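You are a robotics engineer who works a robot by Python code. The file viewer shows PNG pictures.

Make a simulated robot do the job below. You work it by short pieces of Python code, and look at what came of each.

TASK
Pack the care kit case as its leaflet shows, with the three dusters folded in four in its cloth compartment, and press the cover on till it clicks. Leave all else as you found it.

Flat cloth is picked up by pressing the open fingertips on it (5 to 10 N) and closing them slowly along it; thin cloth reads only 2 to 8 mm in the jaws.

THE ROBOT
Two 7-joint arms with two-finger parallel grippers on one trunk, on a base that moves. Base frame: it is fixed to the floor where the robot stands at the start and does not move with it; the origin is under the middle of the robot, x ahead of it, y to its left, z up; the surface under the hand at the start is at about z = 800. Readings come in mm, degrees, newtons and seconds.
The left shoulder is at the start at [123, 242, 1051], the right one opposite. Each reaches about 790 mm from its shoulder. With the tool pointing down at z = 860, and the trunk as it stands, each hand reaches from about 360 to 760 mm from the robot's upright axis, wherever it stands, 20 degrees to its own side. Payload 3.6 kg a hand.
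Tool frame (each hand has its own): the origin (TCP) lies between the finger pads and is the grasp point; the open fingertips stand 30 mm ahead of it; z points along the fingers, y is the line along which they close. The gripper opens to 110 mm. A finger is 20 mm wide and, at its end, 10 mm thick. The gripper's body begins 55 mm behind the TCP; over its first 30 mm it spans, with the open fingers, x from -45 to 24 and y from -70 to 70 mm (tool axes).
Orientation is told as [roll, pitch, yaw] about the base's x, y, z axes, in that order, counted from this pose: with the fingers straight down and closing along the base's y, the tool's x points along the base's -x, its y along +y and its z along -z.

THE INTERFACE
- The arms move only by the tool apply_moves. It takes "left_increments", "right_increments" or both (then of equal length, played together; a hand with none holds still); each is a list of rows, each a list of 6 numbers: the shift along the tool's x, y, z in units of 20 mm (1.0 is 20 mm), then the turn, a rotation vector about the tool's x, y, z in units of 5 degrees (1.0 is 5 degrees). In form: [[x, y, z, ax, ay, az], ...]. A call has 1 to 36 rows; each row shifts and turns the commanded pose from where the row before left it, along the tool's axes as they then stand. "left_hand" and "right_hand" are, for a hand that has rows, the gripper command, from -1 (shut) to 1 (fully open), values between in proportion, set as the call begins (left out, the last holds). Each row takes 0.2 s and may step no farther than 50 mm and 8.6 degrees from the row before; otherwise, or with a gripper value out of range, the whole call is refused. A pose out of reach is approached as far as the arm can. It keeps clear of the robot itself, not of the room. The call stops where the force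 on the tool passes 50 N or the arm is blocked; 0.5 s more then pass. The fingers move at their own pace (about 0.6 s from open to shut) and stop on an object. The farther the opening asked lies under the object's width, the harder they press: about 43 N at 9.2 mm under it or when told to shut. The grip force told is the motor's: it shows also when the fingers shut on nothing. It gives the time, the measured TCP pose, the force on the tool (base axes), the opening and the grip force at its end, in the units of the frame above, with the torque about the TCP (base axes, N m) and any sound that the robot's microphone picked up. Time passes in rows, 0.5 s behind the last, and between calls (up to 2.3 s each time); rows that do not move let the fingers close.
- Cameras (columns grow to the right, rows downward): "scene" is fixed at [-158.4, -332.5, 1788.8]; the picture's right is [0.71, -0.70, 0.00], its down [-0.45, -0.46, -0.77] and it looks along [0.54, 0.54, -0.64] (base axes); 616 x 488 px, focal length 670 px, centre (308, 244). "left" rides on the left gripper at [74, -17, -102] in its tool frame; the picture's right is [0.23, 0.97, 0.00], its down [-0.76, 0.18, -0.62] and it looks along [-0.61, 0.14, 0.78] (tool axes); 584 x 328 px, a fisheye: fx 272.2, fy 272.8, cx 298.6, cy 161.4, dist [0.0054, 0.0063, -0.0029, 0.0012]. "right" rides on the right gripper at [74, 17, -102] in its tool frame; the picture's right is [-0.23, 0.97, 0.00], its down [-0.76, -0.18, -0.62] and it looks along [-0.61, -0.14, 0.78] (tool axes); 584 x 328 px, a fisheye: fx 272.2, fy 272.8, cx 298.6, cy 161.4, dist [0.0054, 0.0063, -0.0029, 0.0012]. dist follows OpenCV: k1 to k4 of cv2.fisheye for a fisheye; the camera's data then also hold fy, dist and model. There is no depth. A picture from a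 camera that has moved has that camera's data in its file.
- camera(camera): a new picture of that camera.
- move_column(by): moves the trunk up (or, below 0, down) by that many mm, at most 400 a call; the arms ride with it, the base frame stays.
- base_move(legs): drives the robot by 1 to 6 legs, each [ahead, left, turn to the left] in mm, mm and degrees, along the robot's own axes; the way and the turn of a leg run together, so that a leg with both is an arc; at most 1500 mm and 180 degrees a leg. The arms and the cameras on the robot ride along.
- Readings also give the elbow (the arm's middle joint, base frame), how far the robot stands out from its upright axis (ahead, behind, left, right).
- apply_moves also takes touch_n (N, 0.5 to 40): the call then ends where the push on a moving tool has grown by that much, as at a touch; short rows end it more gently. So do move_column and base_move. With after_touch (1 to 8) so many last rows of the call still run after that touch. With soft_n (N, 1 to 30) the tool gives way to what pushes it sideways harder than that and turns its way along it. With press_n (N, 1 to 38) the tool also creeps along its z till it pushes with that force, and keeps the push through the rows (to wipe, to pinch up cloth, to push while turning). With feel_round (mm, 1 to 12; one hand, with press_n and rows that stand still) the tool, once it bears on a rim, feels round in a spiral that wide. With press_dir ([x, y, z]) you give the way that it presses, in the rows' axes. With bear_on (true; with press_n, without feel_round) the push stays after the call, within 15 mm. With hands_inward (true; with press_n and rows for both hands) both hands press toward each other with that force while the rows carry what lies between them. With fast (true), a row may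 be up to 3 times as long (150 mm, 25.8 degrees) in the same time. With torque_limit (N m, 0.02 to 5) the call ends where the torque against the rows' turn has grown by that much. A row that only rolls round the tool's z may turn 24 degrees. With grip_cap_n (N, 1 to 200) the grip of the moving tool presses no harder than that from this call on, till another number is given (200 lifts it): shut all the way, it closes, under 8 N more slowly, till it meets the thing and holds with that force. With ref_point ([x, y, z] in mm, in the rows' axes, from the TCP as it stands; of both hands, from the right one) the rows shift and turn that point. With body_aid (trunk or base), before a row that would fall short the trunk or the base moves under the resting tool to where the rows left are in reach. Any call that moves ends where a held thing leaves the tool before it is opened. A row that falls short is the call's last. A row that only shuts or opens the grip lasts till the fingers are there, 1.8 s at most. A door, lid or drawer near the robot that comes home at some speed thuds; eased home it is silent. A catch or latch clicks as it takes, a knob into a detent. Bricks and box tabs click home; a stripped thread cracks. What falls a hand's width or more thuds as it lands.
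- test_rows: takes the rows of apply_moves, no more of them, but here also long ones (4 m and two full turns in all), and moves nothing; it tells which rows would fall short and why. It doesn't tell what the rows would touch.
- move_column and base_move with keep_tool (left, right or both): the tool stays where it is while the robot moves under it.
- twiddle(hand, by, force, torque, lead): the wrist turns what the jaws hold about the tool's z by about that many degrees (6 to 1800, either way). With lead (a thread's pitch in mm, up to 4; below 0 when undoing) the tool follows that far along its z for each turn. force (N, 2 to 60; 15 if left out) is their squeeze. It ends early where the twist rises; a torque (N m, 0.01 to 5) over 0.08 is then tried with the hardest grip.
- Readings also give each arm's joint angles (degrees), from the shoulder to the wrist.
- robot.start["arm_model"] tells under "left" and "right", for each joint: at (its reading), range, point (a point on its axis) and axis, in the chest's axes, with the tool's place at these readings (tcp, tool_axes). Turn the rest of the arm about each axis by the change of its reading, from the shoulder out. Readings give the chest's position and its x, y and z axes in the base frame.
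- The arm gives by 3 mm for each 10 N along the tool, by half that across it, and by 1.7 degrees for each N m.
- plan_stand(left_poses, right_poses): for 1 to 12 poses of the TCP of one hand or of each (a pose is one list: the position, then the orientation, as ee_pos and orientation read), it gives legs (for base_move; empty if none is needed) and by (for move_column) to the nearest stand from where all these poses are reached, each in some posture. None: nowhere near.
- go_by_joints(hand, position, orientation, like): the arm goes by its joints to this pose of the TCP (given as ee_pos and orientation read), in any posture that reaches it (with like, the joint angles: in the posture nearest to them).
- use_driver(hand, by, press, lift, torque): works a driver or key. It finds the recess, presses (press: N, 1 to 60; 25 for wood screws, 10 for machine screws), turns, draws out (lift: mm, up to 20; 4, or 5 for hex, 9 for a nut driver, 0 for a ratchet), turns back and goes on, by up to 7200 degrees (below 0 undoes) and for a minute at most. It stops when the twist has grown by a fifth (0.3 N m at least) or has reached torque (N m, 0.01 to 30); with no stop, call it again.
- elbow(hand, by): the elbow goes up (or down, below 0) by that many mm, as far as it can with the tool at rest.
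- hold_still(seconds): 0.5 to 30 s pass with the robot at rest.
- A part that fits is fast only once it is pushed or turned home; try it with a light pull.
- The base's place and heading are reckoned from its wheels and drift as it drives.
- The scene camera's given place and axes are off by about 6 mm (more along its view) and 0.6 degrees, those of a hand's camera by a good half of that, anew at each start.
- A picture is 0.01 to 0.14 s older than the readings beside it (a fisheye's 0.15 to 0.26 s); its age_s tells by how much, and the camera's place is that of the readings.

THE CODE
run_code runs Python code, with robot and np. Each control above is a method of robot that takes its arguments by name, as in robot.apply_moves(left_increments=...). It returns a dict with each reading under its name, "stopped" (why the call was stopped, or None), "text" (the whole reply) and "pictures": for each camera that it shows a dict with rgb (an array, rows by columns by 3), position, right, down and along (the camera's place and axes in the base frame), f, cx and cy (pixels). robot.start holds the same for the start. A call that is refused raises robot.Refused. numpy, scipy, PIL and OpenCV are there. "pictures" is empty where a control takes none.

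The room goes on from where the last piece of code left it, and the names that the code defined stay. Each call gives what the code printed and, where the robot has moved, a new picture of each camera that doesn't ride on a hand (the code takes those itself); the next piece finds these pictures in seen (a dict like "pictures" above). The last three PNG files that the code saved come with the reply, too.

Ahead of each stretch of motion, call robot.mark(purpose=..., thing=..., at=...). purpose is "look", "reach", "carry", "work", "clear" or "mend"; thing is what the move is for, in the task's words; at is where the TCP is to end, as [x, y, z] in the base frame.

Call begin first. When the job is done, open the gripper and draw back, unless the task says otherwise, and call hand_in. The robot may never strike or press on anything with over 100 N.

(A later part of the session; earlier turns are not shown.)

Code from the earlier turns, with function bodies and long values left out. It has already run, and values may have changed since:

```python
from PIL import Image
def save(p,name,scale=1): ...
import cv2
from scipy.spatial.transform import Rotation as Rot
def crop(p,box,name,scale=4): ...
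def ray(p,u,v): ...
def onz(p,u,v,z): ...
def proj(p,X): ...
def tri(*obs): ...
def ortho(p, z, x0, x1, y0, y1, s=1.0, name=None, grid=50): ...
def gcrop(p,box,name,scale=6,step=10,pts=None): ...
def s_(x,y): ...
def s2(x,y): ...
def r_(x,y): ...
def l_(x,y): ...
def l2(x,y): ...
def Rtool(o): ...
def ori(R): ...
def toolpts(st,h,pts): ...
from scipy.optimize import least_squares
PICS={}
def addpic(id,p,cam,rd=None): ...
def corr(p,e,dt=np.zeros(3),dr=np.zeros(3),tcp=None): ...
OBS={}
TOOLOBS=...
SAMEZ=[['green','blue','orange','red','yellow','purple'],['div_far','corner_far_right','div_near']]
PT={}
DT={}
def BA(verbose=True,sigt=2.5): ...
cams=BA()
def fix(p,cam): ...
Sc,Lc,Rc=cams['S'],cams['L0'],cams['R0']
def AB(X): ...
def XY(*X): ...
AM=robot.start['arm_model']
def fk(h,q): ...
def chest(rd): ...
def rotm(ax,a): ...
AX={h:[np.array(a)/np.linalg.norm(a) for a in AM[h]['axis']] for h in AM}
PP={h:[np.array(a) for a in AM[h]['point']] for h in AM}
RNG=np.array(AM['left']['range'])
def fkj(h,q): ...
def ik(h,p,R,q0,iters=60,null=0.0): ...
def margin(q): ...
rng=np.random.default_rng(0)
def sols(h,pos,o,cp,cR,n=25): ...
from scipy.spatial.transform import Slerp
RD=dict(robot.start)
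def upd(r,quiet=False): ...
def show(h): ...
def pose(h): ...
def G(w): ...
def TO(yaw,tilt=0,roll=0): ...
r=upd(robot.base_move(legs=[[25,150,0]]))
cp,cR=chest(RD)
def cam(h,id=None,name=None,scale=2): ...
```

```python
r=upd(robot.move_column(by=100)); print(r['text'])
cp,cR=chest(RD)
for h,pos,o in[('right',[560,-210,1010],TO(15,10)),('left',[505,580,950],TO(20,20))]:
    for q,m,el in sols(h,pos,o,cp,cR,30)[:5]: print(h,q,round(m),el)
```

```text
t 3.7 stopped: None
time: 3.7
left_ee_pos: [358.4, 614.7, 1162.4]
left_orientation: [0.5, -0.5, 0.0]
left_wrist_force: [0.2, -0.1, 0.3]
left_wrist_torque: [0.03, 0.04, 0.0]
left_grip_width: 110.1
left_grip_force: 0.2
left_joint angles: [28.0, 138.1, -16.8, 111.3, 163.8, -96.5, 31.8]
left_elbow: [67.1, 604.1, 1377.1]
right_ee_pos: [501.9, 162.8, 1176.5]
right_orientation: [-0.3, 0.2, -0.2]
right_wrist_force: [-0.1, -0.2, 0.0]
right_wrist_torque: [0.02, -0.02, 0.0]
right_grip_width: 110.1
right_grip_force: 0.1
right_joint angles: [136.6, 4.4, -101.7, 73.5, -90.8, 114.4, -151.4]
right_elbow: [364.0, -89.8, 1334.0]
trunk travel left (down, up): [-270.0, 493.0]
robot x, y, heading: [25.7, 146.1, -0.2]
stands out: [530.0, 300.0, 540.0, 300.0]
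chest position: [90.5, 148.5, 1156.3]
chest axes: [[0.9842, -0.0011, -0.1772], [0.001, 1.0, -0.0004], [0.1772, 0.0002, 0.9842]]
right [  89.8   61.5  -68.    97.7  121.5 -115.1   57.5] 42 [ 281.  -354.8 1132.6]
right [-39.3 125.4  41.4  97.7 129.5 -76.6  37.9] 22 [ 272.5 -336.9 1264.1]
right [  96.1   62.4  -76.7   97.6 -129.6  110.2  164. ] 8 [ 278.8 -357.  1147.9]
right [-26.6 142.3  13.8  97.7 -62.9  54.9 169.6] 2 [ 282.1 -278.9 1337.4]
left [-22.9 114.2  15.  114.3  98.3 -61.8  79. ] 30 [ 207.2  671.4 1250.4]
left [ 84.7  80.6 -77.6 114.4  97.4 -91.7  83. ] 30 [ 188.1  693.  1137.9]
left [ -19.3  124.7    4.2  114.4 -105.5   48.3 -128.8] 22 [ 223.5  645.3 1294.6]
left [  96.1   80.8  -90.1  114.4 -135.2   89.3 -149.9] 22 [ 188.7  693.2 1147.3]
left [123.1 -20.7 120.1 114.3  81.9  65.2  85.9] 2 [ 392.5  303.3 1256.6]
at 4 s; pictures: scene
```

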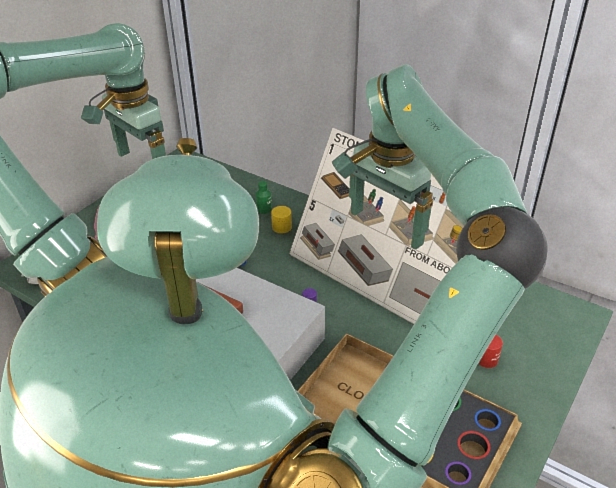

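```python
L2=cam('left','L2','left.png'); R2=cam('right','R2','right.png')
def jpath(h,q1,n=9):
    q0=np.array(RD[h+'_joint angles']); cp,cR=chest(RD)
    for t in np.linspace(0,1,n):
        p,R,pts,J=fkj(h,q0+(np.array(q1)-q0)*t); print('  ',cp+cR@p,(cR@R)[:,2]*10,cp+cR@pts[3])
jpath('right',[89.8,61.5,-68.,97.7,121.5,-115.1,57.5]); print()
jpath('left',[70,78,-62,114.4,90,-90,83])
def ikw(h,pos,o,q0,null=10):
    cp,cR=chest(RD); q,e,pts=ik(h,cR.T@(np.array(pos,float)-cp),cR.T@Rtool(o),q0,80,null); return q,round(e,1),round(margin(q)),cp+cR@pts[3]
qA=[85,50,-70,90,100,-90,70]
for pos,o in[([541,-54,865],TO(-40,25)),([541,-54,865],TO(-40,35)),([541,-54,920],TO(-40,30)),([712,703,860],TO(25,35)),([712,703,860],TO(25,40)),([527,20,865],TO(-30,35))]:
    print(pos,o,ikw('left',pos,o,qA))
```

```text
[ 501.3  162.9 1177.5] [ -0.  -0. -10.] [ 365.   -89.1 1334.3]
   [ 498.2  215.  1191.2] [-1.4  5.1 -8.5] [ 379.4 -127.8 1308.3]
   [ 520.2  241.2 1253.3] [-1.3  9.  -4.2] [ 386.9 -166.  1279.1]
   [ 586.7  209.2 1318.8] [1.5 9.9 0.4] [ 386.9 -203.3 1248.5]
   [ 674.9  120.9 1329.9] [5.7 7.9 2.2] [ 379.1 -239.  1218.2]
   [ 734.7    9.7 1266.2] [8.8 4.7 0.2] [ 363.8 -272.6 1189.9]
   [ 728.7  -88.  1159.5] [ 8.9  2.1 -4.1] [ 341.6 -303.4 1165.3]
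   [ 659.1 -157.9 1063.3] [ 5.9  0.9 -8. ] [ 313.6 -331.  1145.9]
   [ 560.1 -210.  1010.5] [ 1.7  0.4 -9.8] [ 280.9 -354.9 1132.8]

   [ 357.5  614.4 1162.8] [  0.1   0.1 -10. ] [  67.2  604.7 1377.2]
   [ 355.6  645.6 1131.7] [  0.4   0.1 -10. ] [  58.6  634.2 1342.4]
   [ 360.3  666.1 1096.2] [  0.7   0.2 -10. ] [  57.4  659.  1304.9]
   [ 372.5  675.6 1059.3] [ 1.   0.3 -9.9] [  63.9  678.5 1266.3]
   [ 392.4  674.4 1024.2] [ 1.4  0.5 -9.9] [  78.1  692.4 1228.6]
   [419.2 662.9 993.6] [ 1.8  0.7 -9.8] [  99.3  700.5 1193.7]
   [451.7 641.5 970. ] [ 2.4  0.9 -9.7] [ 126.8  702.7 1163. ]
   [488.  611.1 955.1] [ 3.2  1.1 -9.4] [ 159.1  699.  1137.9]
   [525.8 572.3 950. ] [ 4.1  1.3 -9. ] [ 194.8  689.7 1119.5]
[541, -54, 865] [0, -25, -40] (array([ 78.4, -17.4, -83.4,  58.8,  74.3, -82.7,  61.4]), np.float64(0.0), 6, array([ 379.3,  268.9, 1048.7]))
[541, -54, 865] [0, -35, -40] (array([ 73.9, -12.4, -82.9,  69. ,  59.8, -77.4,  65.9]), np.float64(0.0), 11, array([ 378.9,  294.6, 1023.9]))
[541, -54, 920] [0, -30, -40] (array([ 84.4, -13.8, -83.6,  68.5,  76.1, -84.4,  68.1]), np.float64(0.0), 9, array([ 395.4,  287. , 1075.5]))
[712, 703, 860] [0, -35, 25] (array([ 73.5,  42.9, -55.9,  38.1,  70.6, -59. ,  36.2]), np.float64(0.0), 36, array([ 336.2,  584.5, 1057.6]))
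[712, 703, 860] [0, -40, 25] (array([ 70.6,  46.3, -57.6,  45.5,  65.5, -53.7,  42. ]), np.float64(0.0), 43, array([ 320.5,  598.4, 1051.3]))
[527, 20, 865] [0, -35, -30] (array([ 70.3,  -0.3, -81.6,  88.6,  58. , -91.4,  83.8]), np.float64(0.0), 23, array([ 382.3,  358.9, 1001.5]))
at 4 s; pictures: left.png, right.png
```

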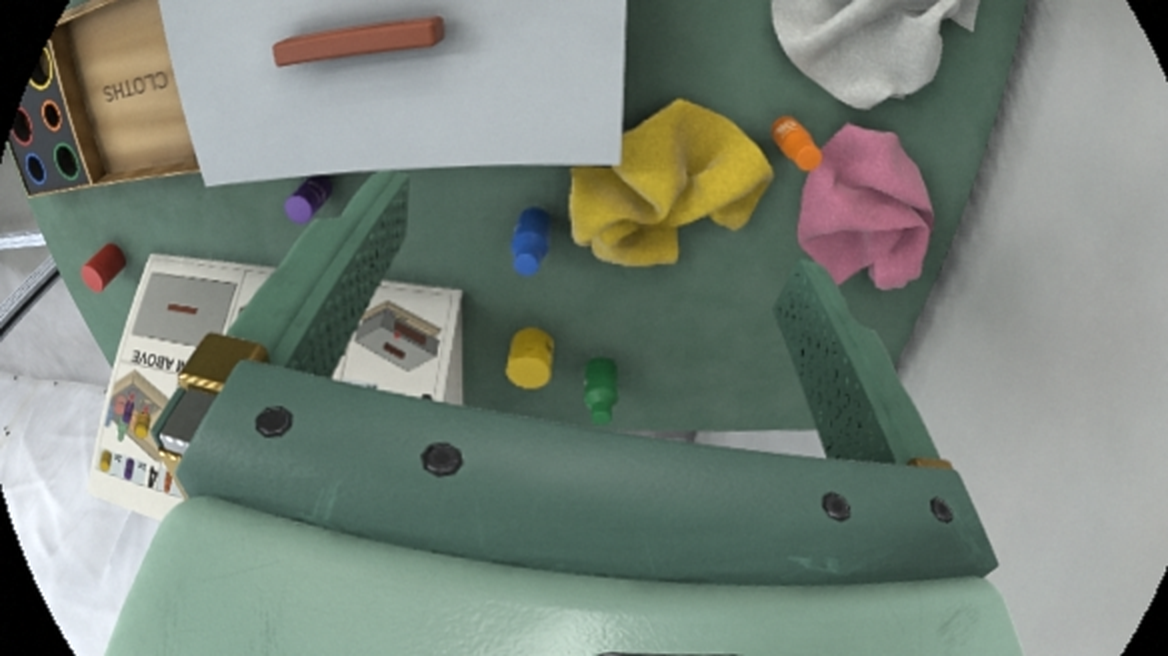

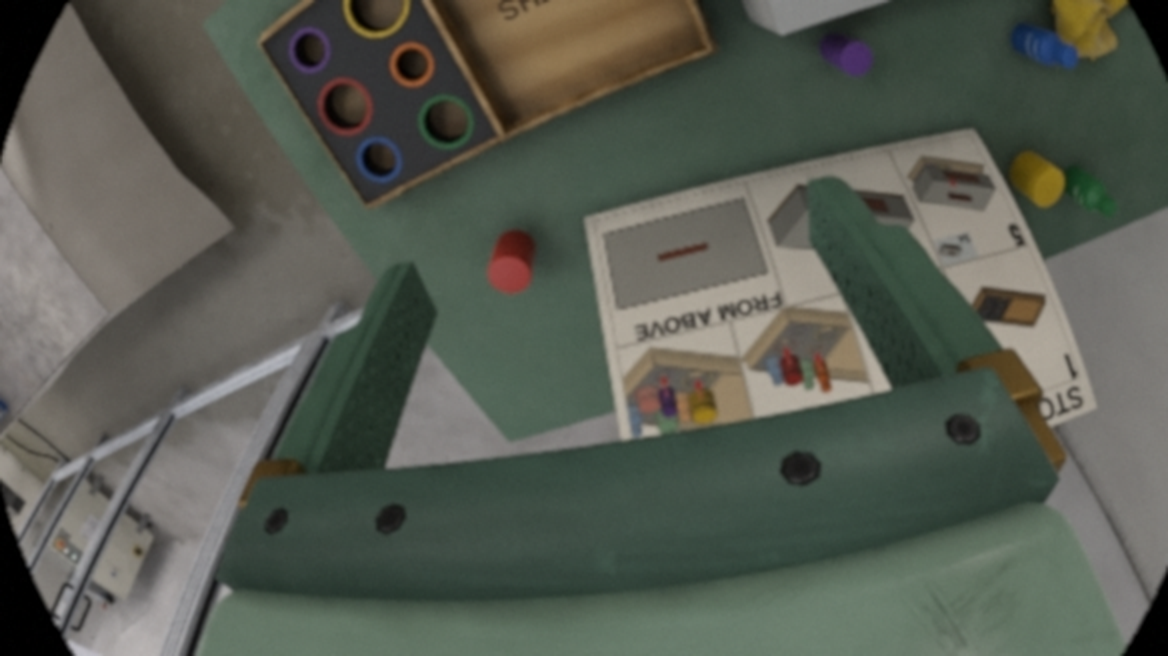

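```python
robot.mark(purpose='reach',thing='red tin',at=[560,-210,1010])
try:
    r=upd(robot.go_by_joints(hand='right',position=[560,-210,1010],orientation=TO(15,10),like=[89.8,61.5,-68.,97.7,121.5,-115.1,57.5])); show('right')
except robot.Refused as e: print('refused',e)
```

```text
t 9.5 stopped: None
right pos [560.3, -209.9, 1009.3] ori [0.0, -10.1, 14.9] F [0.0, 0.1, -0.3] w 110.1 gf 0.1 
   q [90.1, 61.5, -68.7, 97.6, 121.2, -114.4, 57.2] elb [280.2, -354.8, 1134.1]
at 9 s; pictures: scene
```

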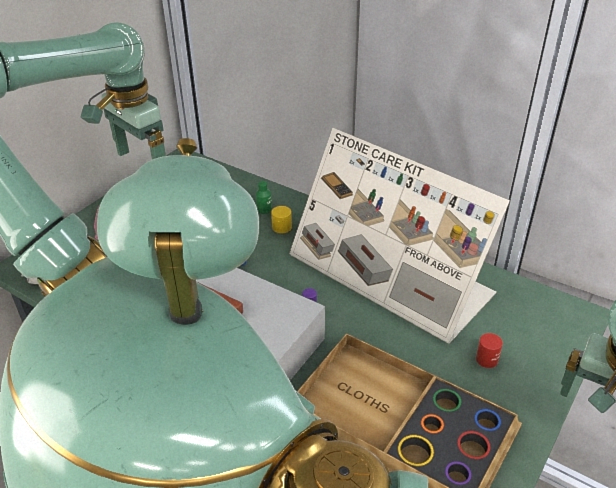

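```python
S1=fix(seen['scene'],'scene')
src=np.float32([[332.5,127.5],[509.5,201.5],[448.5,343],[289.5,253.5]]); dst=np.float32([[0,0],[1260,0],[1260,840],[0,840]])
Image.fromarray(cv2.warpPerspective(S1['rgb'],cv2.getPerspectiveTransform(src,dst),(1260,840),flags=cv2.INTER_CUBIC)).save('a.png')
o=TO(-40,30); pos=np.array([536,592,847.])-Rtool(o)[:,2]*18+[0,0,90]
print(pos)
q,e,m,el=ikw('left',pos,o,qA); print(q,e,m,el)
jpath('left',q)
```

```text
[529.1 597.8 952.6]
[ 60.4  82.5 -52.6  97.1 120.2 -73.1 -10.5] 0.0 44 [ 169.4  695.6 1126.9]
   [ 356.8  614.4 1164.4] [  0.1   0.1 -10. ] [  66.4  604.  1378.2]
   [ 366.2  637.9 1143. ] [ 0.9 -0.5 -9.9] [  60.9  631.3 1347.1]
   [ 378.8  655.4 1117. ] [ 1.6 -1.  -9.8] [  60.7  654.6 1313.7]
   [ 395.1  665.8 1088. ] [ 2.1 -1.5 -9.7] [  66.1  673.5 1278.9]
   [ 415.5  668.5 1057.5] [ 2.6 -1.9 -9.5] [  77.2  687.7 1244.1]
   [ 439.8  663.  1027.1] [ 3.  -2.3 -9.3] [  93.6  697.2 1210.5]
   [467.4 649.2 998.6] [ 3.3 -2.6 -9.1] [ 114.9  701.6 1179.1]
   [497.5 627.3 973.4] [ 3.6 -2.9 -8.9] [ 140.5  701.1 1150.9]
   [529.1 597.8 952.6] [ 3.8 -3.2 -8.7] [ 169.4  695.6 1126.9]
at 9 s; pictures: a.png
```

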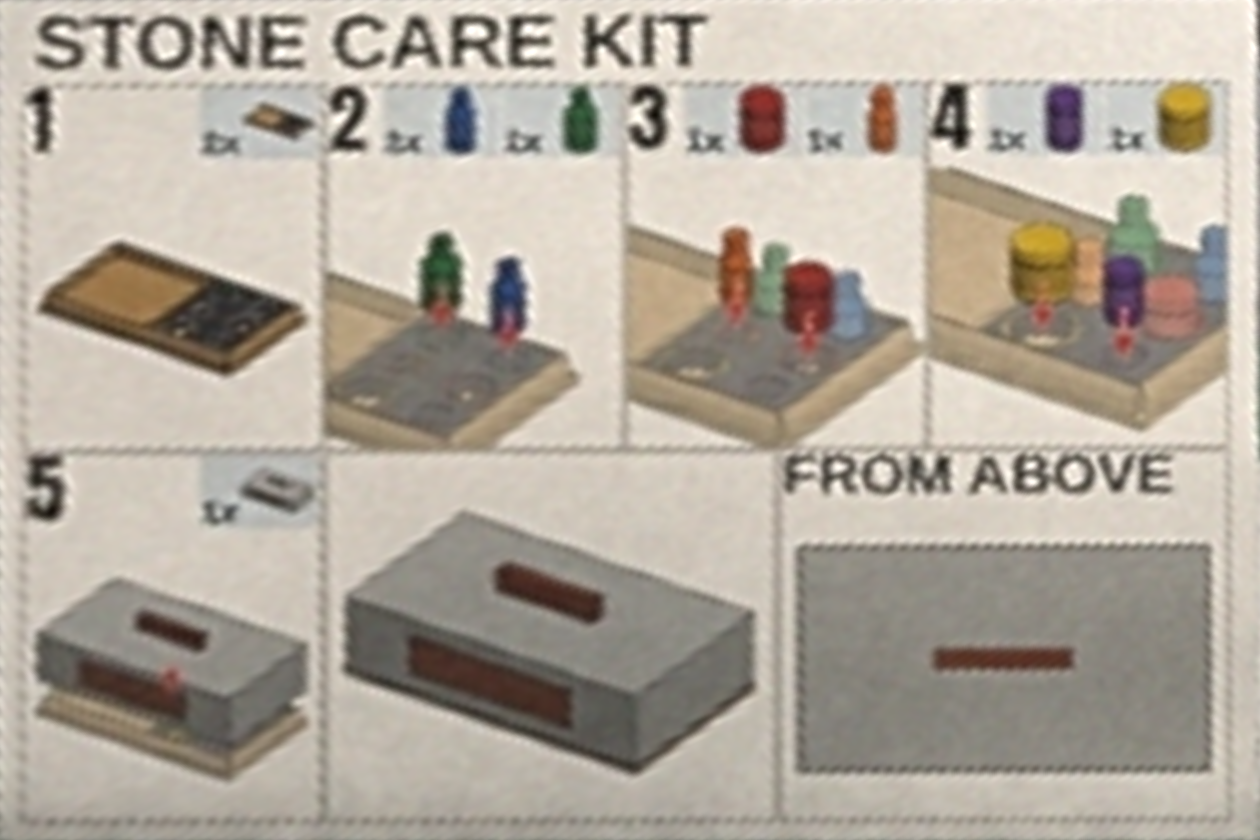

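```python
robot.mark(purpose='reach',thing='blue bottle',at=list(pos))
r=upd(robot.go_by_joints(hand='left',position=list(pos),orientation=o,like=list(q))); show('left')
L3=cam('left','L3','left.png'); R3=cam('right','R3','right.png')
```

```text
t 11.7 stopped: None
left pos [529.2, 598.2, 951.9] ori [-0.3, -30.0, -39.8] F [1.3, -0.6, -0.3] w 110.1 gf 0.1 
   q [60.7, 82.6, -52.8, 97.1, 120.5, -73.3, -10.4] elb [169.2, 696.0, 1126.9]
at 12 s; pictures: scene, left.png, right.png
```

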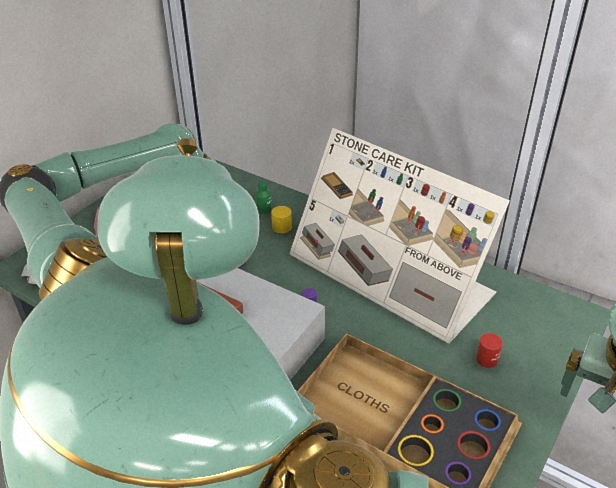

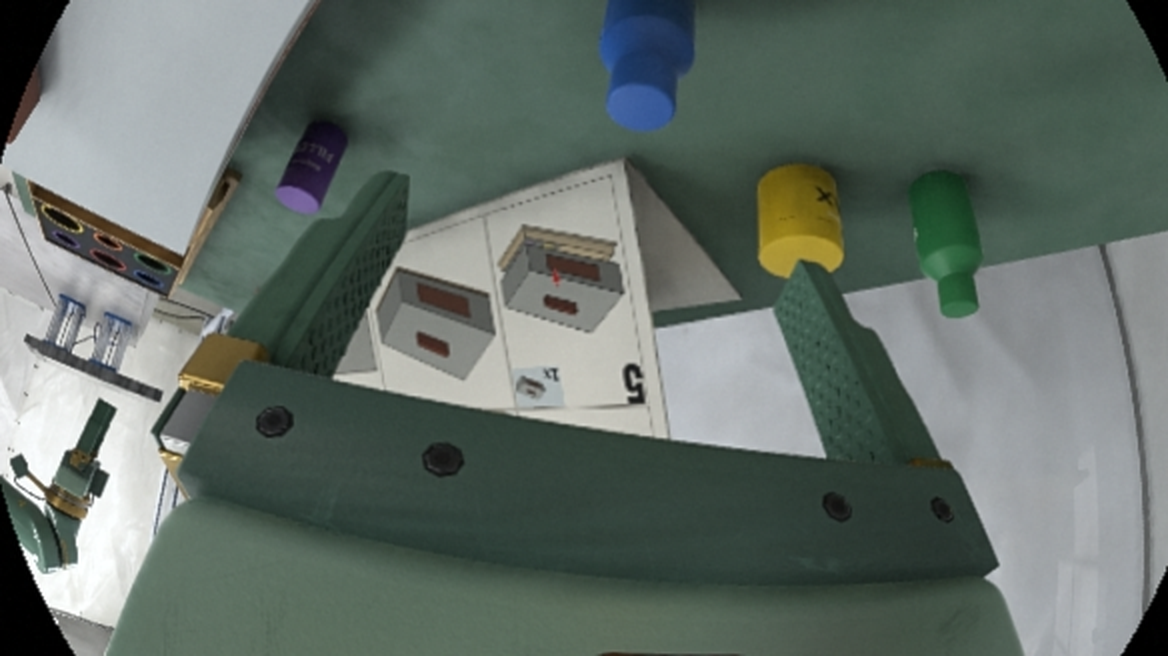

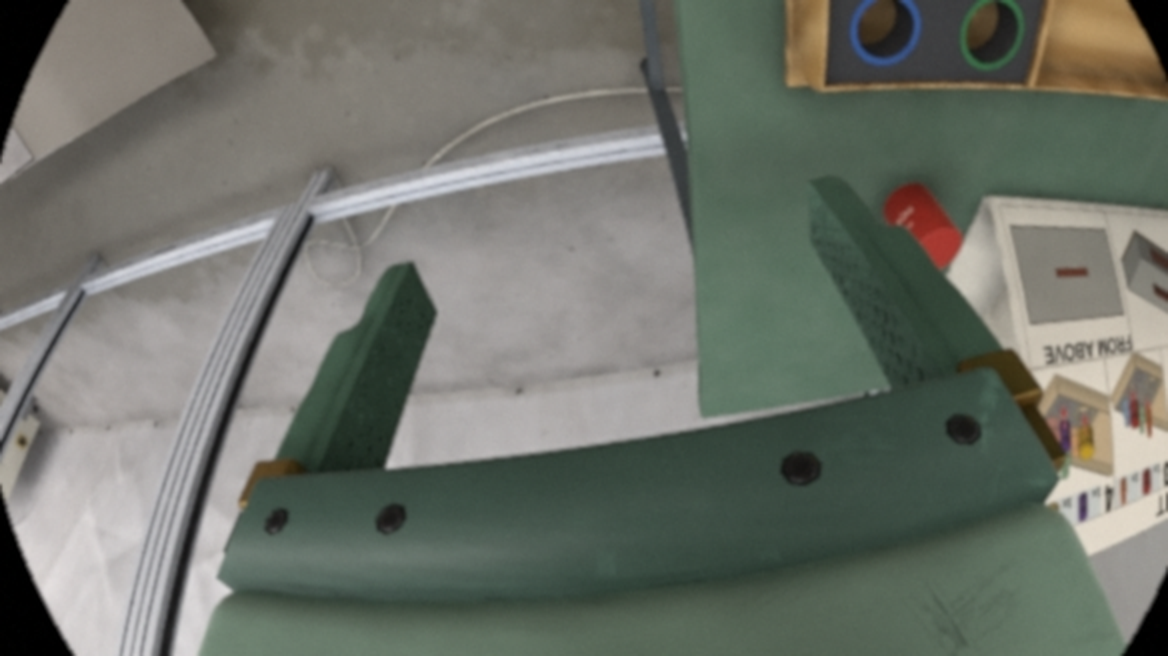

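```python
def ob(k,i,x,y,s=0.8): OBS.setdefault(k,[]).append((i,(x-.5)/2,(y-.5)/2,s))
for k,i,x,y in [('bluetop','L3',641,106),('purpletop','L3',299,198),('yellowtop','L3',801,257),('greentop','L3',958,308),('leaflet_L','L3',623,158),
 ('bluetop','L2',525,264),('purpletop','L2',299,208),('yellowtop','L2',528,371),('greentop','L2',600,415),('orangetop','L2',809,158),('redtop','L2',94,276),('leaflet_L','L2',462,290),('leaflet_R','L2',150,254),
 ('bluetop','L1',509,342),('purpletop','L1',244,267),('orangetop','L1',856,216),('redtop','L1',47,324),('leaflet_R','L1',102,303),('leaflet_L','L1',441,353),
 ('redtop','R1',493,339),('purpletop','R1',917,90),('leaflet_R','R1',582,271),('leaflet_L','R1',1032,168),
 ('redtop','R2',510,274),('purpletop','R2',857,57),('leaflet_R','R2',585,217),('leaflet_L','R2',974,129),('leaflet_R','R3',987,197),
 ('cov_fl','L1',627,232),('cov_fl','L2',620,165),('cov_fr','L1',137,247),('cov_fr','L2',205,186),('cov_fr','R1',835,60),('cov_fr','R2',781,33),('cov_fr','L3',183,255),
 ('corner_far_right','R1',327,262),('corner_far_right','R2',368,207),('corner_far_right','R3',824,90),('div_far','R1',480,182),('div_far','R2',502,136),('div_far','R3',1031,88),
 ('corner_far_left','R1',746,76),('corner_far_left','R2',712,51),('corner_far_left','R0',940,90),('corner_near_right','R1',194,68),('corner_near_right','R2',260,40),('corner_near_right','R0',363,16)]: ob(k,i,x,y,1.0)
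OBS['yellowtop'].append(('S',)+s2(1205,250)[1:]+(0.8,)); OBS['greentop'].append(('S',)+s2(1112,113)[1:]+(0.8,))
OBS['leaflet_R'].append(('R0',)+r_(756,471)[1:]+(1.0,)); OBS['cov_fl']+= [('S',)+s2(701,413)[1:]+(0.8,)]; OBS['cov_fr']+=[('R0',)+r_(1251,159)[1:]+(1.0,)]
TOOLOBS+=[('R3',(10,55,30),404.8,90.0),('R3',(-10,55,30),405.5,120.5)]
HUE=dict(green=(60,80),blue=(102,120),orange=(6,16),red=(172,184),yellow=(20,32),purple=(126,145))
RR=dict(green=21.5,blue=19,orange=17,red=24,yellow=26.5,purple=18)
def ringfit(p,k,c0=None,z=None,R0_=None):
    c0=np.array(PT[k] if c0 is None else c0,float); z=c0[2] if z is None else z; c=c0[:2].copy(); r=RR[k] if R0_ is None else R0_
    rgb=p['rgb'].astype(np.float32)
    col=dict(green=(-.6,1,-.4),blue=(-.8,-.2,1),orange=(1,0,-1),red=(1,-.5,-.5),yellow=(.5,.5,-1),purple=(.2,-1,.8))[k]
    sc=(rgb@np.array(col,np.float32)).astype(np.float32)+0.15*rgb.mean(2)
    for span in(7,4):
        ang=np.radians(np.arange(0,360,6)); rs=np.arange(-span,span+.01,0.25)+r
        X=np.stack([c[0]+np.outer(np.cos(ang),rs),c[1]+np.outer(np.sin(ang),rs),np.full((len(ang),len(rs)),z)],-1)
        uv=proj(p,X).astype(np.float32); v=cv2.remap(sc,uv[...,0],uv[...,1],cv2.INTER_LINEAR,borderValue=float('nan'))
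        pts=[]
        for i in range(len(ang)):
            a=v[i]
            if np.isnan(a).any(): continue
            j=a.argmax()
            if j<2 or j>len(a)-3 or a[j]-max(a[0],a[-1])<8: continue
            w=np.clip(a-(a[j]+max(a[0],a[-1]))/2,0,None); rr=(w*rs).sum()/w.sum(); pts.append(c+rr*np.array([np.cos(ang[i]),np.sin(ang[i])]))
        if len(pts)<15: return None
        pts=np.array(pts); o=least_squares(lambda x:np.linalg.norm(pts-x[:2],axis=1)-x[2],[*c,r],loss='soft_l1',f_scale=.5); c=o.x[:2]; r=o.x[2]
    return np.array([*c,z]),r,len(pts),np.std(o.fun)
for i in('S','R0','R1','R2','R3','L0','L2'):
    p=cams[i] if i in cams else fix(PICS[i]['p'],PICS[i]['cam'])
    for k in RR:
        f=ringfit(p,k)
        if f and f[2]>35:
            print(i,k,f[0],round(f[1],1),f[2],round(f[3],2)); u,v=proj(p,f[0]); OBS[k]=[x for x in OBS[k] if x[0]!=i]+[(i,u,v,0.4)]
SAMEZ[1]+=['corner_far_left','corner_near_right']; SAMEZ.append(['cov_fl','cov_fr'])
cams=BA()
```

```text
S green [527.5  20.8 828.7] 22.4 60 0.13
S blue [541.6 -53.2 828.7] 20.0 60 0.14
S orange [469.7   9.6 828.7] 16.8 60 0.09
S red [484.  -64.3 828.7] 24.3 60 0.12
S yellow [408.8  -2.1 828.7] 26.9 60 0.1
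S purple [422.8 -76.2 828.7] 18.5 60 0.1
R0 green [527.5  20.1 828.7] 22.5 60 0.09
R0 blue [541.5 -54.1 828.7] 20.1 60 0.14
R0 orange [469.4   9.2 828.7] 16.8 60 0.05
R0 red [483.3 -65.2 828.7] 24.4 60 0.06
R0 purple [422.  -76.5 828.7] 18.6 55 0.08
R1 green [525.4  17.  828.7] 22.5 60 0.08
R1 blue [539.2 -57.1 828.7] 19.9 60 0.16
R1 orange [467.2   6.  828.7] 16.8 60 0.05
R1 red [481.1 -68.5 828.7] 24.3 60 0.07
R1 yellow [405.9  -5.5 828.7] 27.0 39 0.05
R1 purple [419.9 -79.9 828.7] 18.5 60 0.14
R2 green [526.8  17.6 828.7] 22.4 60 0.11
R2 blue [540.6 -56.2 828.7] 19.9 60 0.16
R2 orange [468.8   6.7 828.7] 16.6 60 0.06
R2 red [482.7 -67.7 828.7] 24.1 60 0.06
R2 purple [421.6 -78.9 828.7] 18.4 60 0.12
R3 green [519.3  21.6 828.7] 22.4 47 0.12
R3 blue [533.7 -52.  828.7] 20.0 45 0.05
L0 green [527.8  20.2 828.7] 22.4 50 0.27
L0 blue [541.7 -53.5 828.7] 19.9 56 0.36
L0 orange [469.8   8.8 828.7] 16.6 60 0.16
L0 red [483.9 -64.9 828.7] 24.2 56 0.38
L0 yellow [408.9  -3.2 828.7] 26.8 60 0.3
L2 green [529.1  21.8 828.7] 22.4 42 0.3
L2 blue [543.2 -51.  828.7] 19.7 48 0.41
L2 orange [471.3  10.4 828.7] 16.4 60 0.46
redtop S [-2.   1.3]
redtop L1 [-0.4  1.4]
cost 30.84915046776491 tipd [-0.6 -0.6]
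scene [0.56, -0.99, 1.71, 0.4, -0.08, 0.86]
left [-0.89, -1.63, 2.12, 0.32, -0.42, -0.16]
right [-3.95, -2.24, 4.91, 0.01, -0.01, 0.23]
L0 [-0.1 -2.3 -3.3 -0.   0.  -0. ]
R0 [ 0.6  1.2  0.9  0.2 -0.  -0.1]
L1 [-0.9  0.5 -0.8 -0.   0.   0. ]
R1 [ 0.4  2.1  0.8  0.1 -0.   0. ]
L2 [-1.7  0.3  1.2  0.1 -0.   0. ]
R2 [-0.6  1.6  1.5  0.1  0.1 -0.1]
L3 [-1.4 -3.  -2.2  0.   0.1 -0.2]
R3 [ 4.3 -1.   1.2  0.  -0.1 -0.2]
green [527.   19.6 828.2]
blue [540.9 -54.  828.1]
orange [469.3   8.6 828.3]
red [483.2 -65.  828.3]
yellow [408.5  -2.8 828.3]
purple [422.5 -76.3 828.2]
div_far [552.4  64.  831.9]
corner_far_right [581.9 -84.8 831.9]
div_near [368.4  29.4 831.9]
redtop [681.8  29.9 843.6]
purpletop [539.5 368.9 844.8]
bluetop [540.1 592.1 871.1]
orangetop [392.6 798.8 859.3]
handleL_far [359.7 507.6 911.3]
handleL_near [346.  504.1 910.6]
leaflet_L [636.5 529.1 797. ]
pinkcorner [363.  849.1 799.2]
yellowtop [693.  615.8 844.5]
greentop [712.  699.9 874.7]
leaflet_R [661.9 107.9 799.4]
cov_fl [429.4 647.6 886. ]
cov_fr [504.4 293.1 886.1]
corner_far_left [520.5 250.5 831.9]
corner_near_right [ 393.7 -119.   831.9]
at 12 s; pictures: none, as the robot has not moved
```

```python
def circ(c,r,z,n=40):
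    a=np.linspace(0,2*np.pi,n,endpoint=False); return np.stack([c[0]+r*np.cos(a),c[1]+r*np.sin(a),np.full(n,z)],1)
def hull_mask(p,ptsets,box,s):
    m=np.zeros((int((box[3]-box[1])*s),int((box[2]-box[0])*s)),np.uint8)
    for pts in ptsets:
        uv=(proj(p,pts)-box[:2])*s
        cv2.fillConvexPoly(m,cv2.convexHull((uv*16).astype(np.int32)),255,cv2.LINE_AA,4)
    return m
def bottle_sets(c,z0,d):
    r,h=d['r'],d['h']
    if 'rc' in d: return [np.vstack([circ(c,r,z0),circ(c,r,z0+d['hb']),circ(c,d['rc'],z0+d['hs'])]),np.vstack([circ(c,d['rc'],z0+d['hs']),circ(c,d['rc'],z0+h)])]
    return [np.vstack([circ(c,r,z0),circ(c,r,z0+h)])]
def overlay(p,ptsets,half=45,s=5,cen=None):
    if cen is None: cen=proj(p,np.vstack(ptsets)).mean(0)
    box=np.array([cen[0]-half,cen[1]-half,cen[0]+half,cen[1]+half]).round()
    im=gcrop(p,tuple(box),None,s,step=1000); m=hull_mask(p,ptsets,box,s)
    cs,_=cv2.findContours((m>127).astype(np.uint8),cv2.RETR_LIST,cv2.CHAIN_APPROX_NONE); cv2.drawContours(im,cs,-1,(255,0,255),1); return im
BD=dict(blue=dict(r=15.5,hb=49,hs=58,rc=9.5,h=73),green=dict(r=18,hb=51,hs=61,rc=10,h=76),orange=dict(r=12.5,hb=40,hs=46,rc=9.5,h=60),red=dict(r=20,h=46),yellow=dict(r=22.5,h=46),purple=dict(r=14,h=46))
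def row(l): return np.hstack([overlay(cams[i],bottle_sets(PT[k+'top'],799,BD[k]),35,5) for i,k in l])
Image.fromarray(np.vstack([row([('L3','blue'),('L3','green'),('L3','yellow'),('L3','purple')]),row([('L1','blue'),('L1','orange'),('R0','red'),('S','red')]),row([('S','blue'),('S','orange'),('S','green'),('R1','purple')])])).save('a.png')
```

```text
at 12 s; pictures: a.png
```

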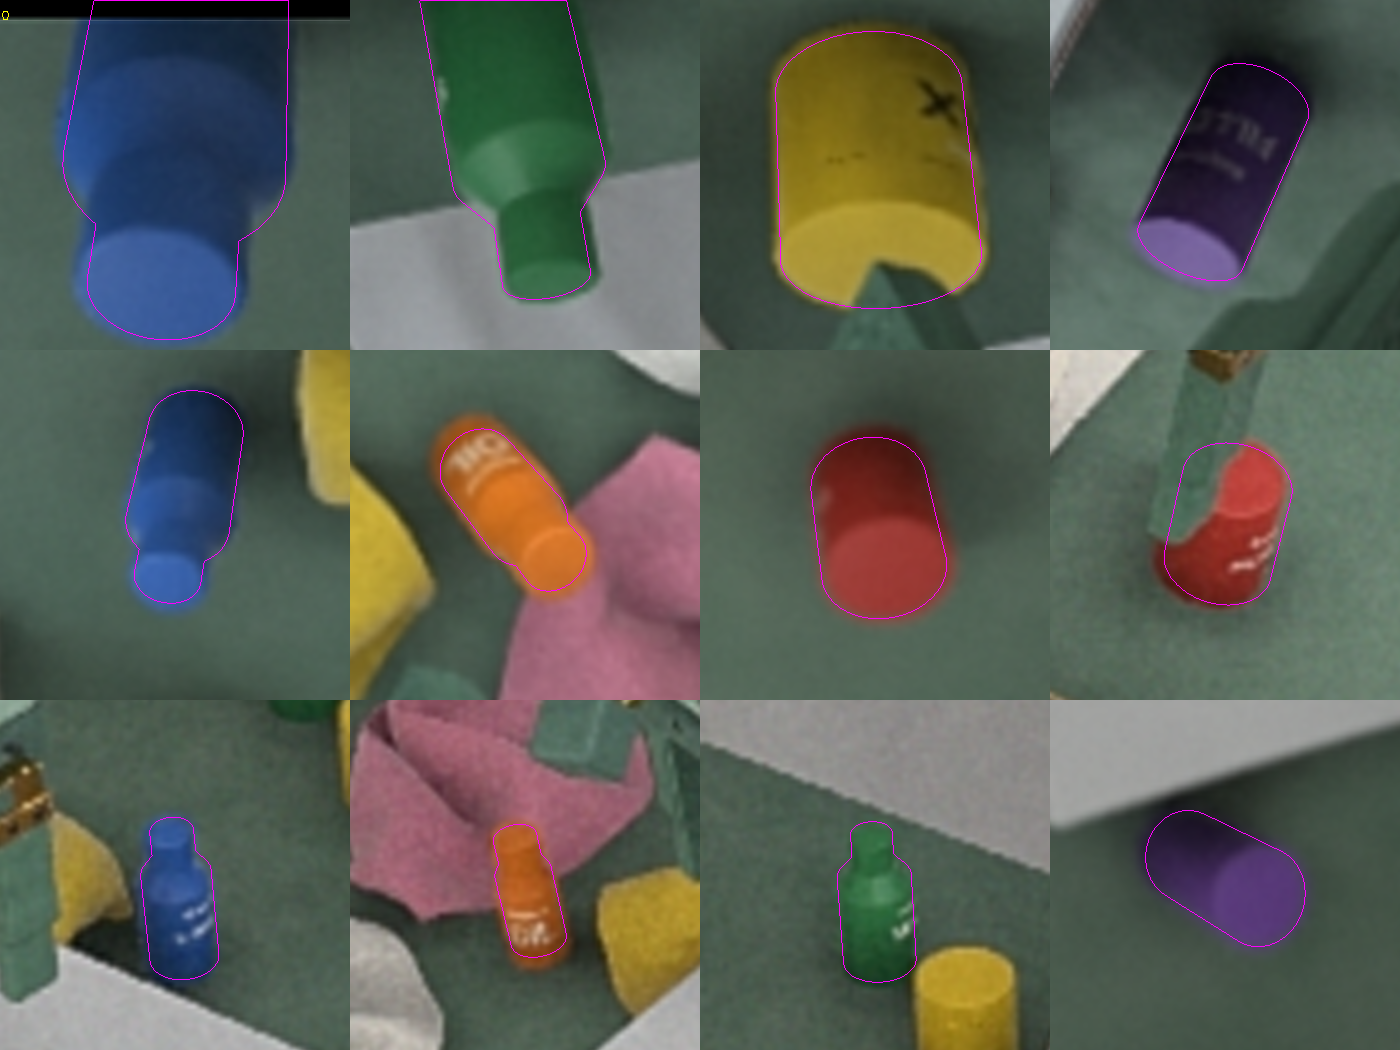

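```python
BD=dict(blue=dict(r=16.3,hb=47,hs=55,rc=10.8,h=73),green=dict(r=18.7,hb=51,hs=61,rc=11,h=77),orange=dict(r=13.5,hb=39,hs=46,rc=10.5,h=62),red=dict(r=21,h=47),yellow=dict(r=23.5,h=47),purple=dict(r=15,h=47))
def asR(o): 
    o=np.asarray(o,float); return o if o.shape==(3,3) else Rtool(o)
def dense(p0,R0_,wps,blend):
    ps=[np.array(p0,float)]+[np.array(w[0],float) for w in wps]; Rs=[R0_]
    for w in wps: Rs.append(Rs[-1] if w[1] is None else asR(w[1]))
    n=len(wps); sl=Slerp(np.arange(n+1),Rot.from_matrix(np.array(Rs)))
    seg=[max(np.linalg.norm(ps[i+1]-ps[i]),np.degrees((Rot.from_matrix(Rs[i+1]@Rs[i].T)).magnitude())*5.6,1e-3) for i in range(n)]
    cum=np.concatenate([[0],np.cumsum(seg)])
    def at(s):
        t=np.clip(np.interp(s,cum,np.arange(n+1)),0,n); return np.array([np.interp(s,cum,[p[k] for p in ps]) for k in range(3)]),sl(t)
    def f(s):
        for i in range(1,n):
            b=min(blend,seg[i-1]/2,seg[i]/2)
            if b>0 and abs(s-cum[i])<b:
                t=(s-cum[i]+b)/(2*b); (a,Ra),(c,Rc_)=at(cum[i]-b),at(cum[i]+b); Rm=Rot.from_matrix(Rs[i])
                v=(1-t)**2*(Ra*Rm.inv()).as_rotvec()+t*t*(Rc_*Rm.inv()).as_rotvec()
                return (1-t)**2*a+2*t*(1-t)*ps[i]+t*t*c,(Rot.from_rotvec(v)*Rm).as_matrix()
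        p,R=at(s); return p,R.as_matrix()
    return f,cum[-1]
def profile(Ltot,v,n=None):
    if n is None:
        n=1
        while True:
            w=np.minimum(1,np.minimum((np.arange(n)+.8)/2.5,(n-np.arange(n)-.3)/3.0))
            if Ltot*w.max()/w.sum()<=v: break
            n+=1
    w=np.minimum(1,np.minimum((np.arange(n)+.8)/2.5,(n-np.arange(n)-.3)/3.0))
    return np.cumsum(w)/w.sum()*Ltot
def torows(p,R,poses):
    rows=[]
    for p1,R1 in poses:
        rows.append([float(x) for x in np.concatenate([R.T@(p1-p)/20,np.degrees(Rot.from_matrix(R.T@R1).as_rotvec())/5])]); p,R=p1,R1
    return rows
def mkrows(h,wps,v=42,blend=50,n=None):
    p,R=pose(h); f,Lt=dense(p,R,wps,blend)
    return torows(p,R,[f(s) for s in profile(Lt,v,n)])
def plan(L=None,R=None,v=42,blend=50):
    d={h:w for h,w in(('left',L),('right',R)) if w}
    n=max(len(mkrows(h,w,v,blend)) for h,w in d.items())
    return {h+'_increments':mkrows(h,w,v,blend,n) for h,w in d.items()}
def test(**kw):
    a=plan(**kw); n=len(list(a.values())[0])
    if n>36: a=plan(**{**kw,'v':kw.get('v',42)*n/30})
    t=robot.test_rows(**a)['text']; print(n,'rows:',t); return 'every row is in reach' in t
def go(L=None,R=None,v=42,blend=50,lw=None,rw=None,check=True,**kw):
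    a=plan(L,R,v,blend); n=len(list(a.values())[0])
    if check and n<=36:
        t=robot.test_rows(**a)['text']
        if 'every row is in reach' not in t: raise RuntimeError('not moved: '+t)
    g={}
    if lw is not None: g['left_hand']=G(lw)
    if rw is not None: g['right_hand']=G(rw)
    for i in range(0,n,36):
        r=upd(robot.apply_moves(**{k:x[i:i+36] for k,x in a.items()},**g,**kw))
        if r['stopped']: break
    for k in a: show(k.split('_')[0])
    return r
def grip(h,w,n=1,**kw):
    r=upd(robot.apply_moves(**{h+'_increments':[[0.]*6]*n,h+'_hand':G(w)},**kw)); show(h); return r
def tcp_for(axis_xy,tipz,o,fwd=3):
    R=Rtool(o); d=-R[:,0].copy(); d[2]=0; d/=np.linalg.norm(d)
    return np.array([axis_xy[0],axis_xy[1],tipz])+fwd*d-30*R[:,2]
o=TO(-40,30); tg=tcp_for(PT['bluetop'][:2]-DT['L3'][:2],837,o); print(tg)
robot.mark(purpose='reach',thing='blue bottle',at=list(tg))
go(L=[(tg,o)],v=25,lw=58)
L4=cam('left','L4','left.png')
```

```text
[532.3 602.8 863. ]
t 13.9 stopped: None
  | left joints allow a turn about the tool's z of: [150.0, -190.0]
left pos [532.7, 602.9, 864.2] ori [0.3, -29.9, -40.1] F [1.4, -0.8, -0.3] w 57.9 gf 0.0 
   q [51.9, 78.3, -55.8, 91.4, 114.4, -59.9, -20.5] elb [179.1, 689.9, 1099.0]
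at 14 s; pictures: scene, left.png
```

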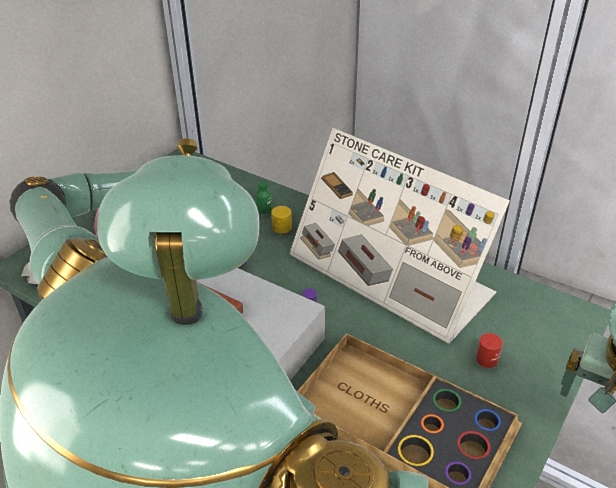

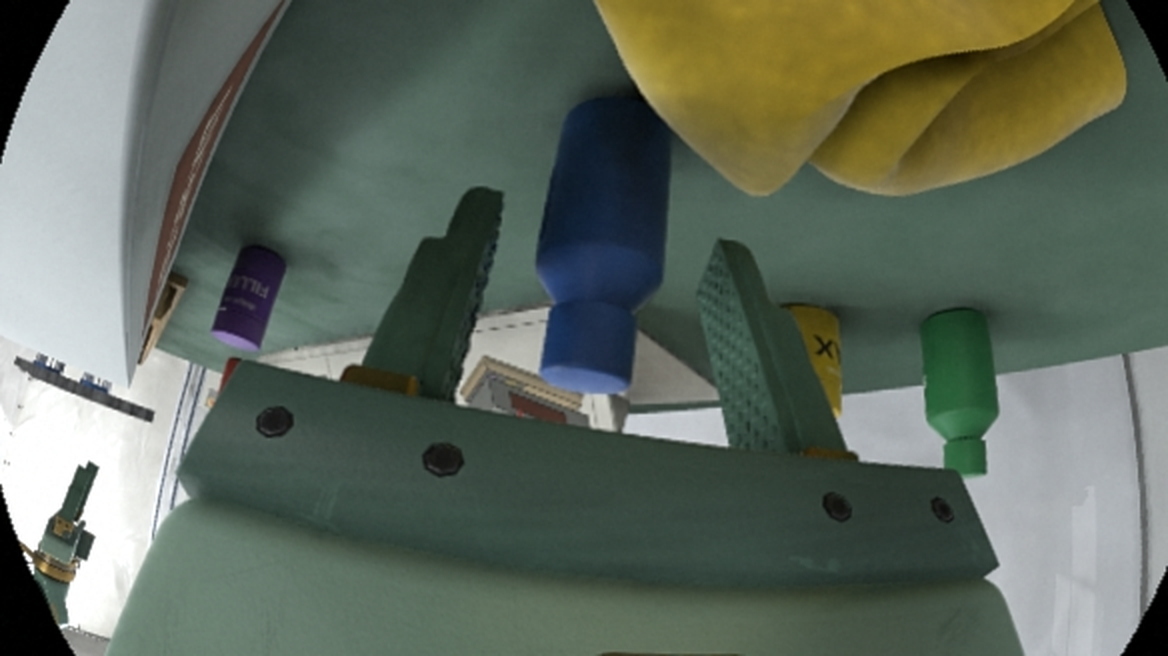

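```python
grip('left',25,3)
L5=cam('left',None,None)
c=PT['bluetop'][:2]-DT['L3'][:2]
Image.fromarray(np.hstack([overlay(L4,bottle_sets(c,800.5,BD['blue']),90,3.5),overlay(L5,bottle_sets(c,800.5,BD['blue']),90,3.5)])).save('a.png')
p,R=pose('left'); off=R.T@(np.array([*c,800.5])-p); print('bottom in tool',off)
o=TO(-40,30); hb=PT['blue'].copy(); hb[2]=828+25
tg=hb-Rtool(o)@off; print(tg)
W=[(p+[0,0,110],None),(np.array([545,330,975]),None),(tg+[0,30,50],o),(tg,o)]
test(L=W)
```

```text
t 14.9 stopped: None
  | left joints allow a turn about the tool's z of: [150.0, -190.0]
left pos [533.1, 602.8, 863.9] ori [0.3, -29.9, -40.1] F [1.4, -1.0, 0.2] w 31.5 gf 28.6 
   q [51.9, 78.2, -55.8, 91.3, 114.4, -60.0, -20.5] elb [179.9, 690.2, 1099.0]
bottom in tool [21.7 -0.8 60.6]
[532.6 -46.  916.4]
22 rows: every row is in reach
at 15 s; pictures: scene, a.png
```

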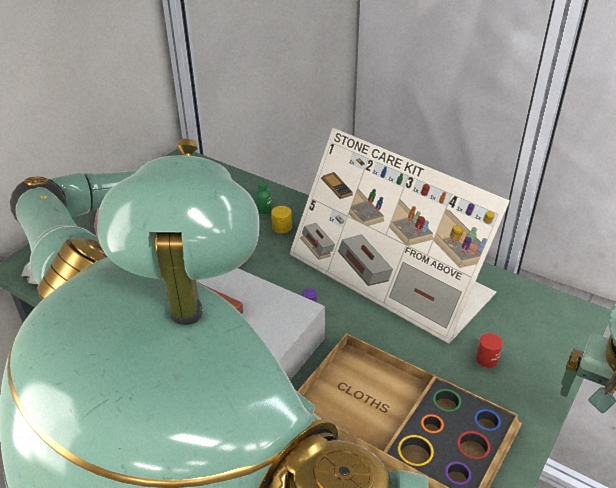

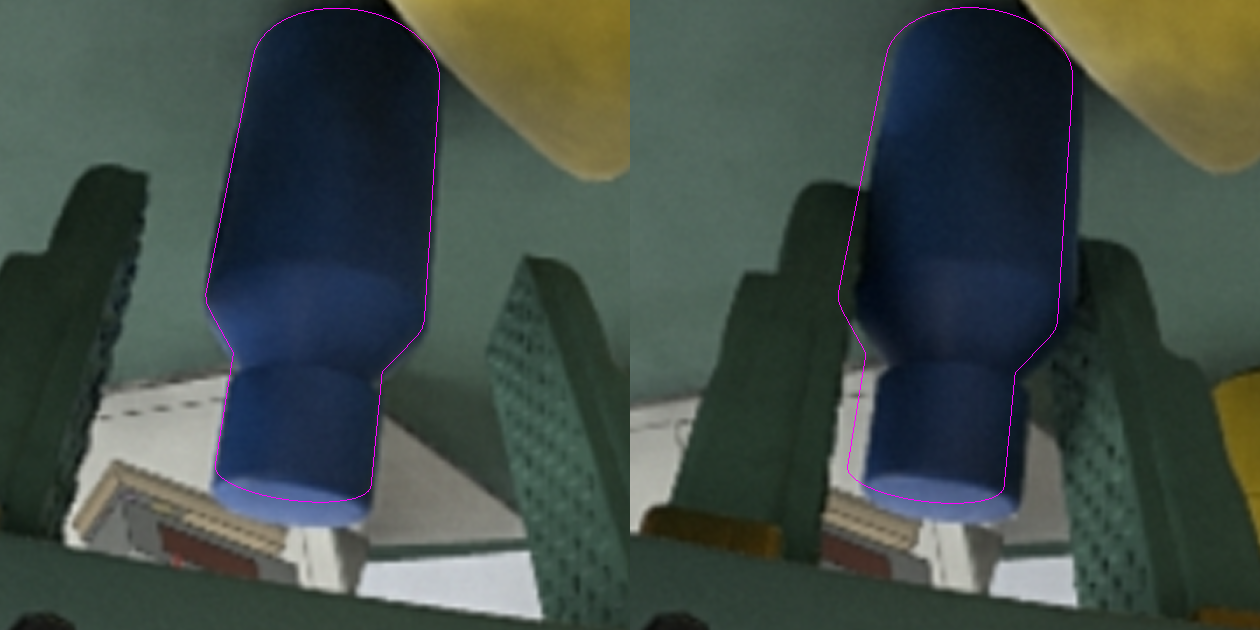

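```python
robot.mark(purpose='carry',thing='blue bottle',at=[float(tg[0]),float(tg[1]),866])
go(L=W)
L6=cam('left',None,'left.png'); R6=cam('right',None,'right.png')
```

```text
t 16.8 stopped: stopped in row 8 (left hand): the held thing left the tool; the commanded pose is now the measured one
  | left joints allow a turn about the tool's z of: [200.0, -150.0]
  | heard: thud
  | stopped in row 8 (left hand): the held thing left the tool; the commanded pose is now the measured one
left pos [539.7, 452.0, 974.7] ori [0.2, -30.0, -39.8] F [1.6, -0.8, -0.5] w 24.9 gf 0.0 
   q [66.6, 69.4, -52.4, 113.7, 105.3, -82.5, 23.8] elb [229.1, 673.1, 1095.1]
at 17 s; pictures: scene, left.png, right.png
```

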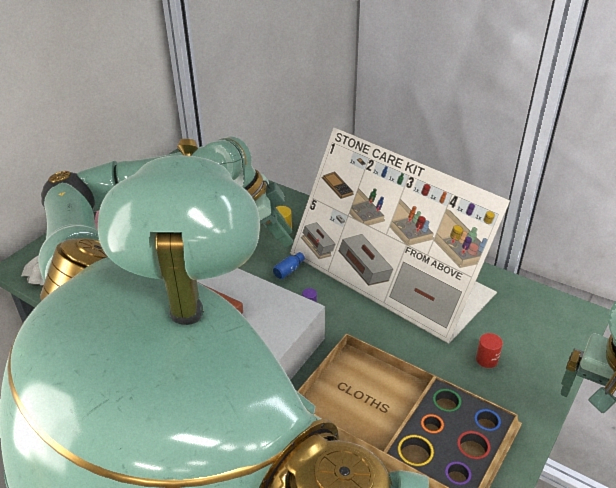

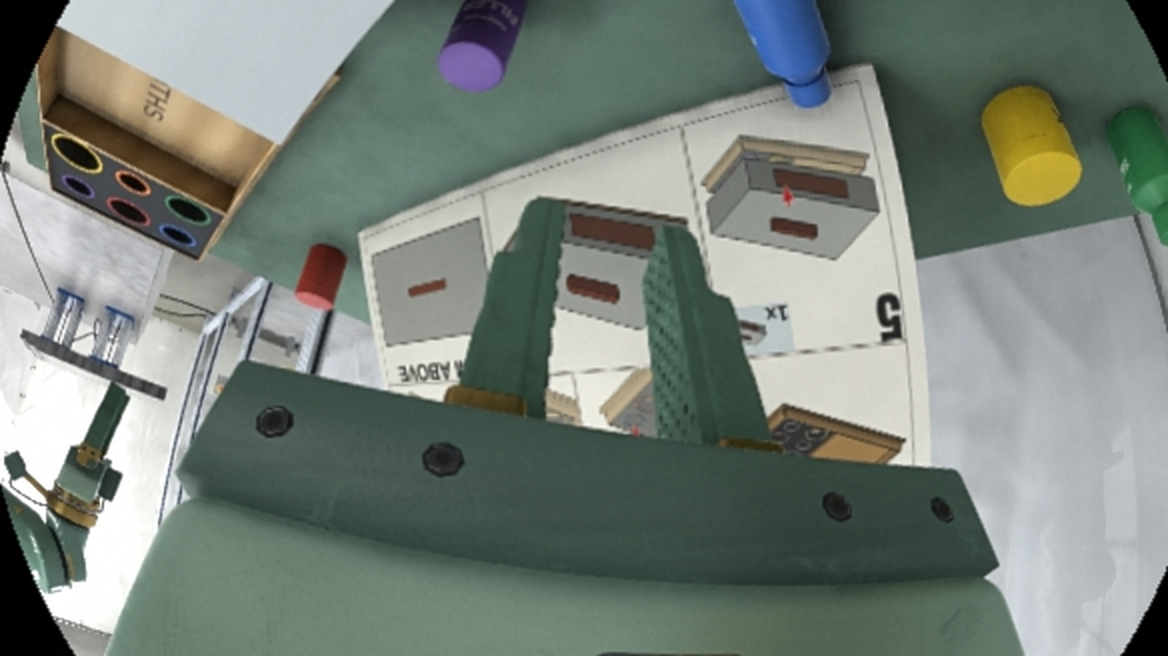

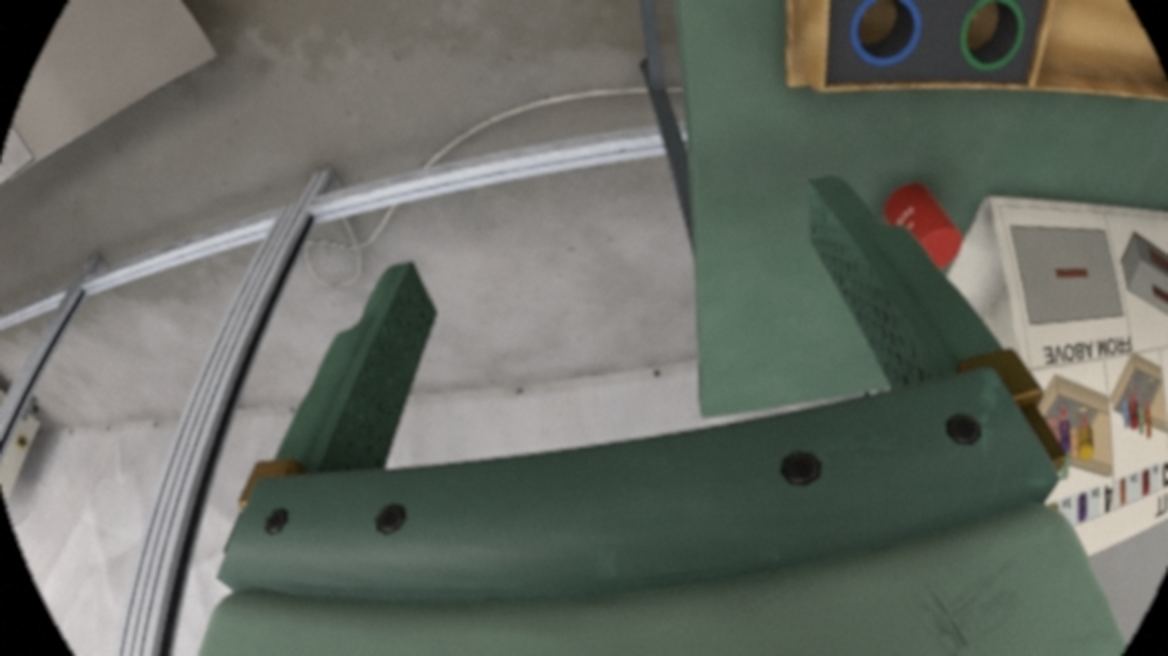

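```python
S2=fix(seen['scene'],'scene'); L6=cam('left','L6')
print('leaflet top left',tri((Sc,332.5,127.5),(cams['R2'],548.7,203.7),(cams['R1'],578,248)))
gcrop(S2,(255,230,335,310),'a.png',10); gcrop(L6,(340,0,460,80),'b.png',8)
ortho(L6,815,540,700,420,600,5,'c.png',20);
```

```text
leaflet top left (array([ 790.9,  544.6, 1056.1]), [1.7603632190663154, 1.5815845590029287, 0.2042200331606573])
at 17 s; pictures: a.png, b.png, c.png
```

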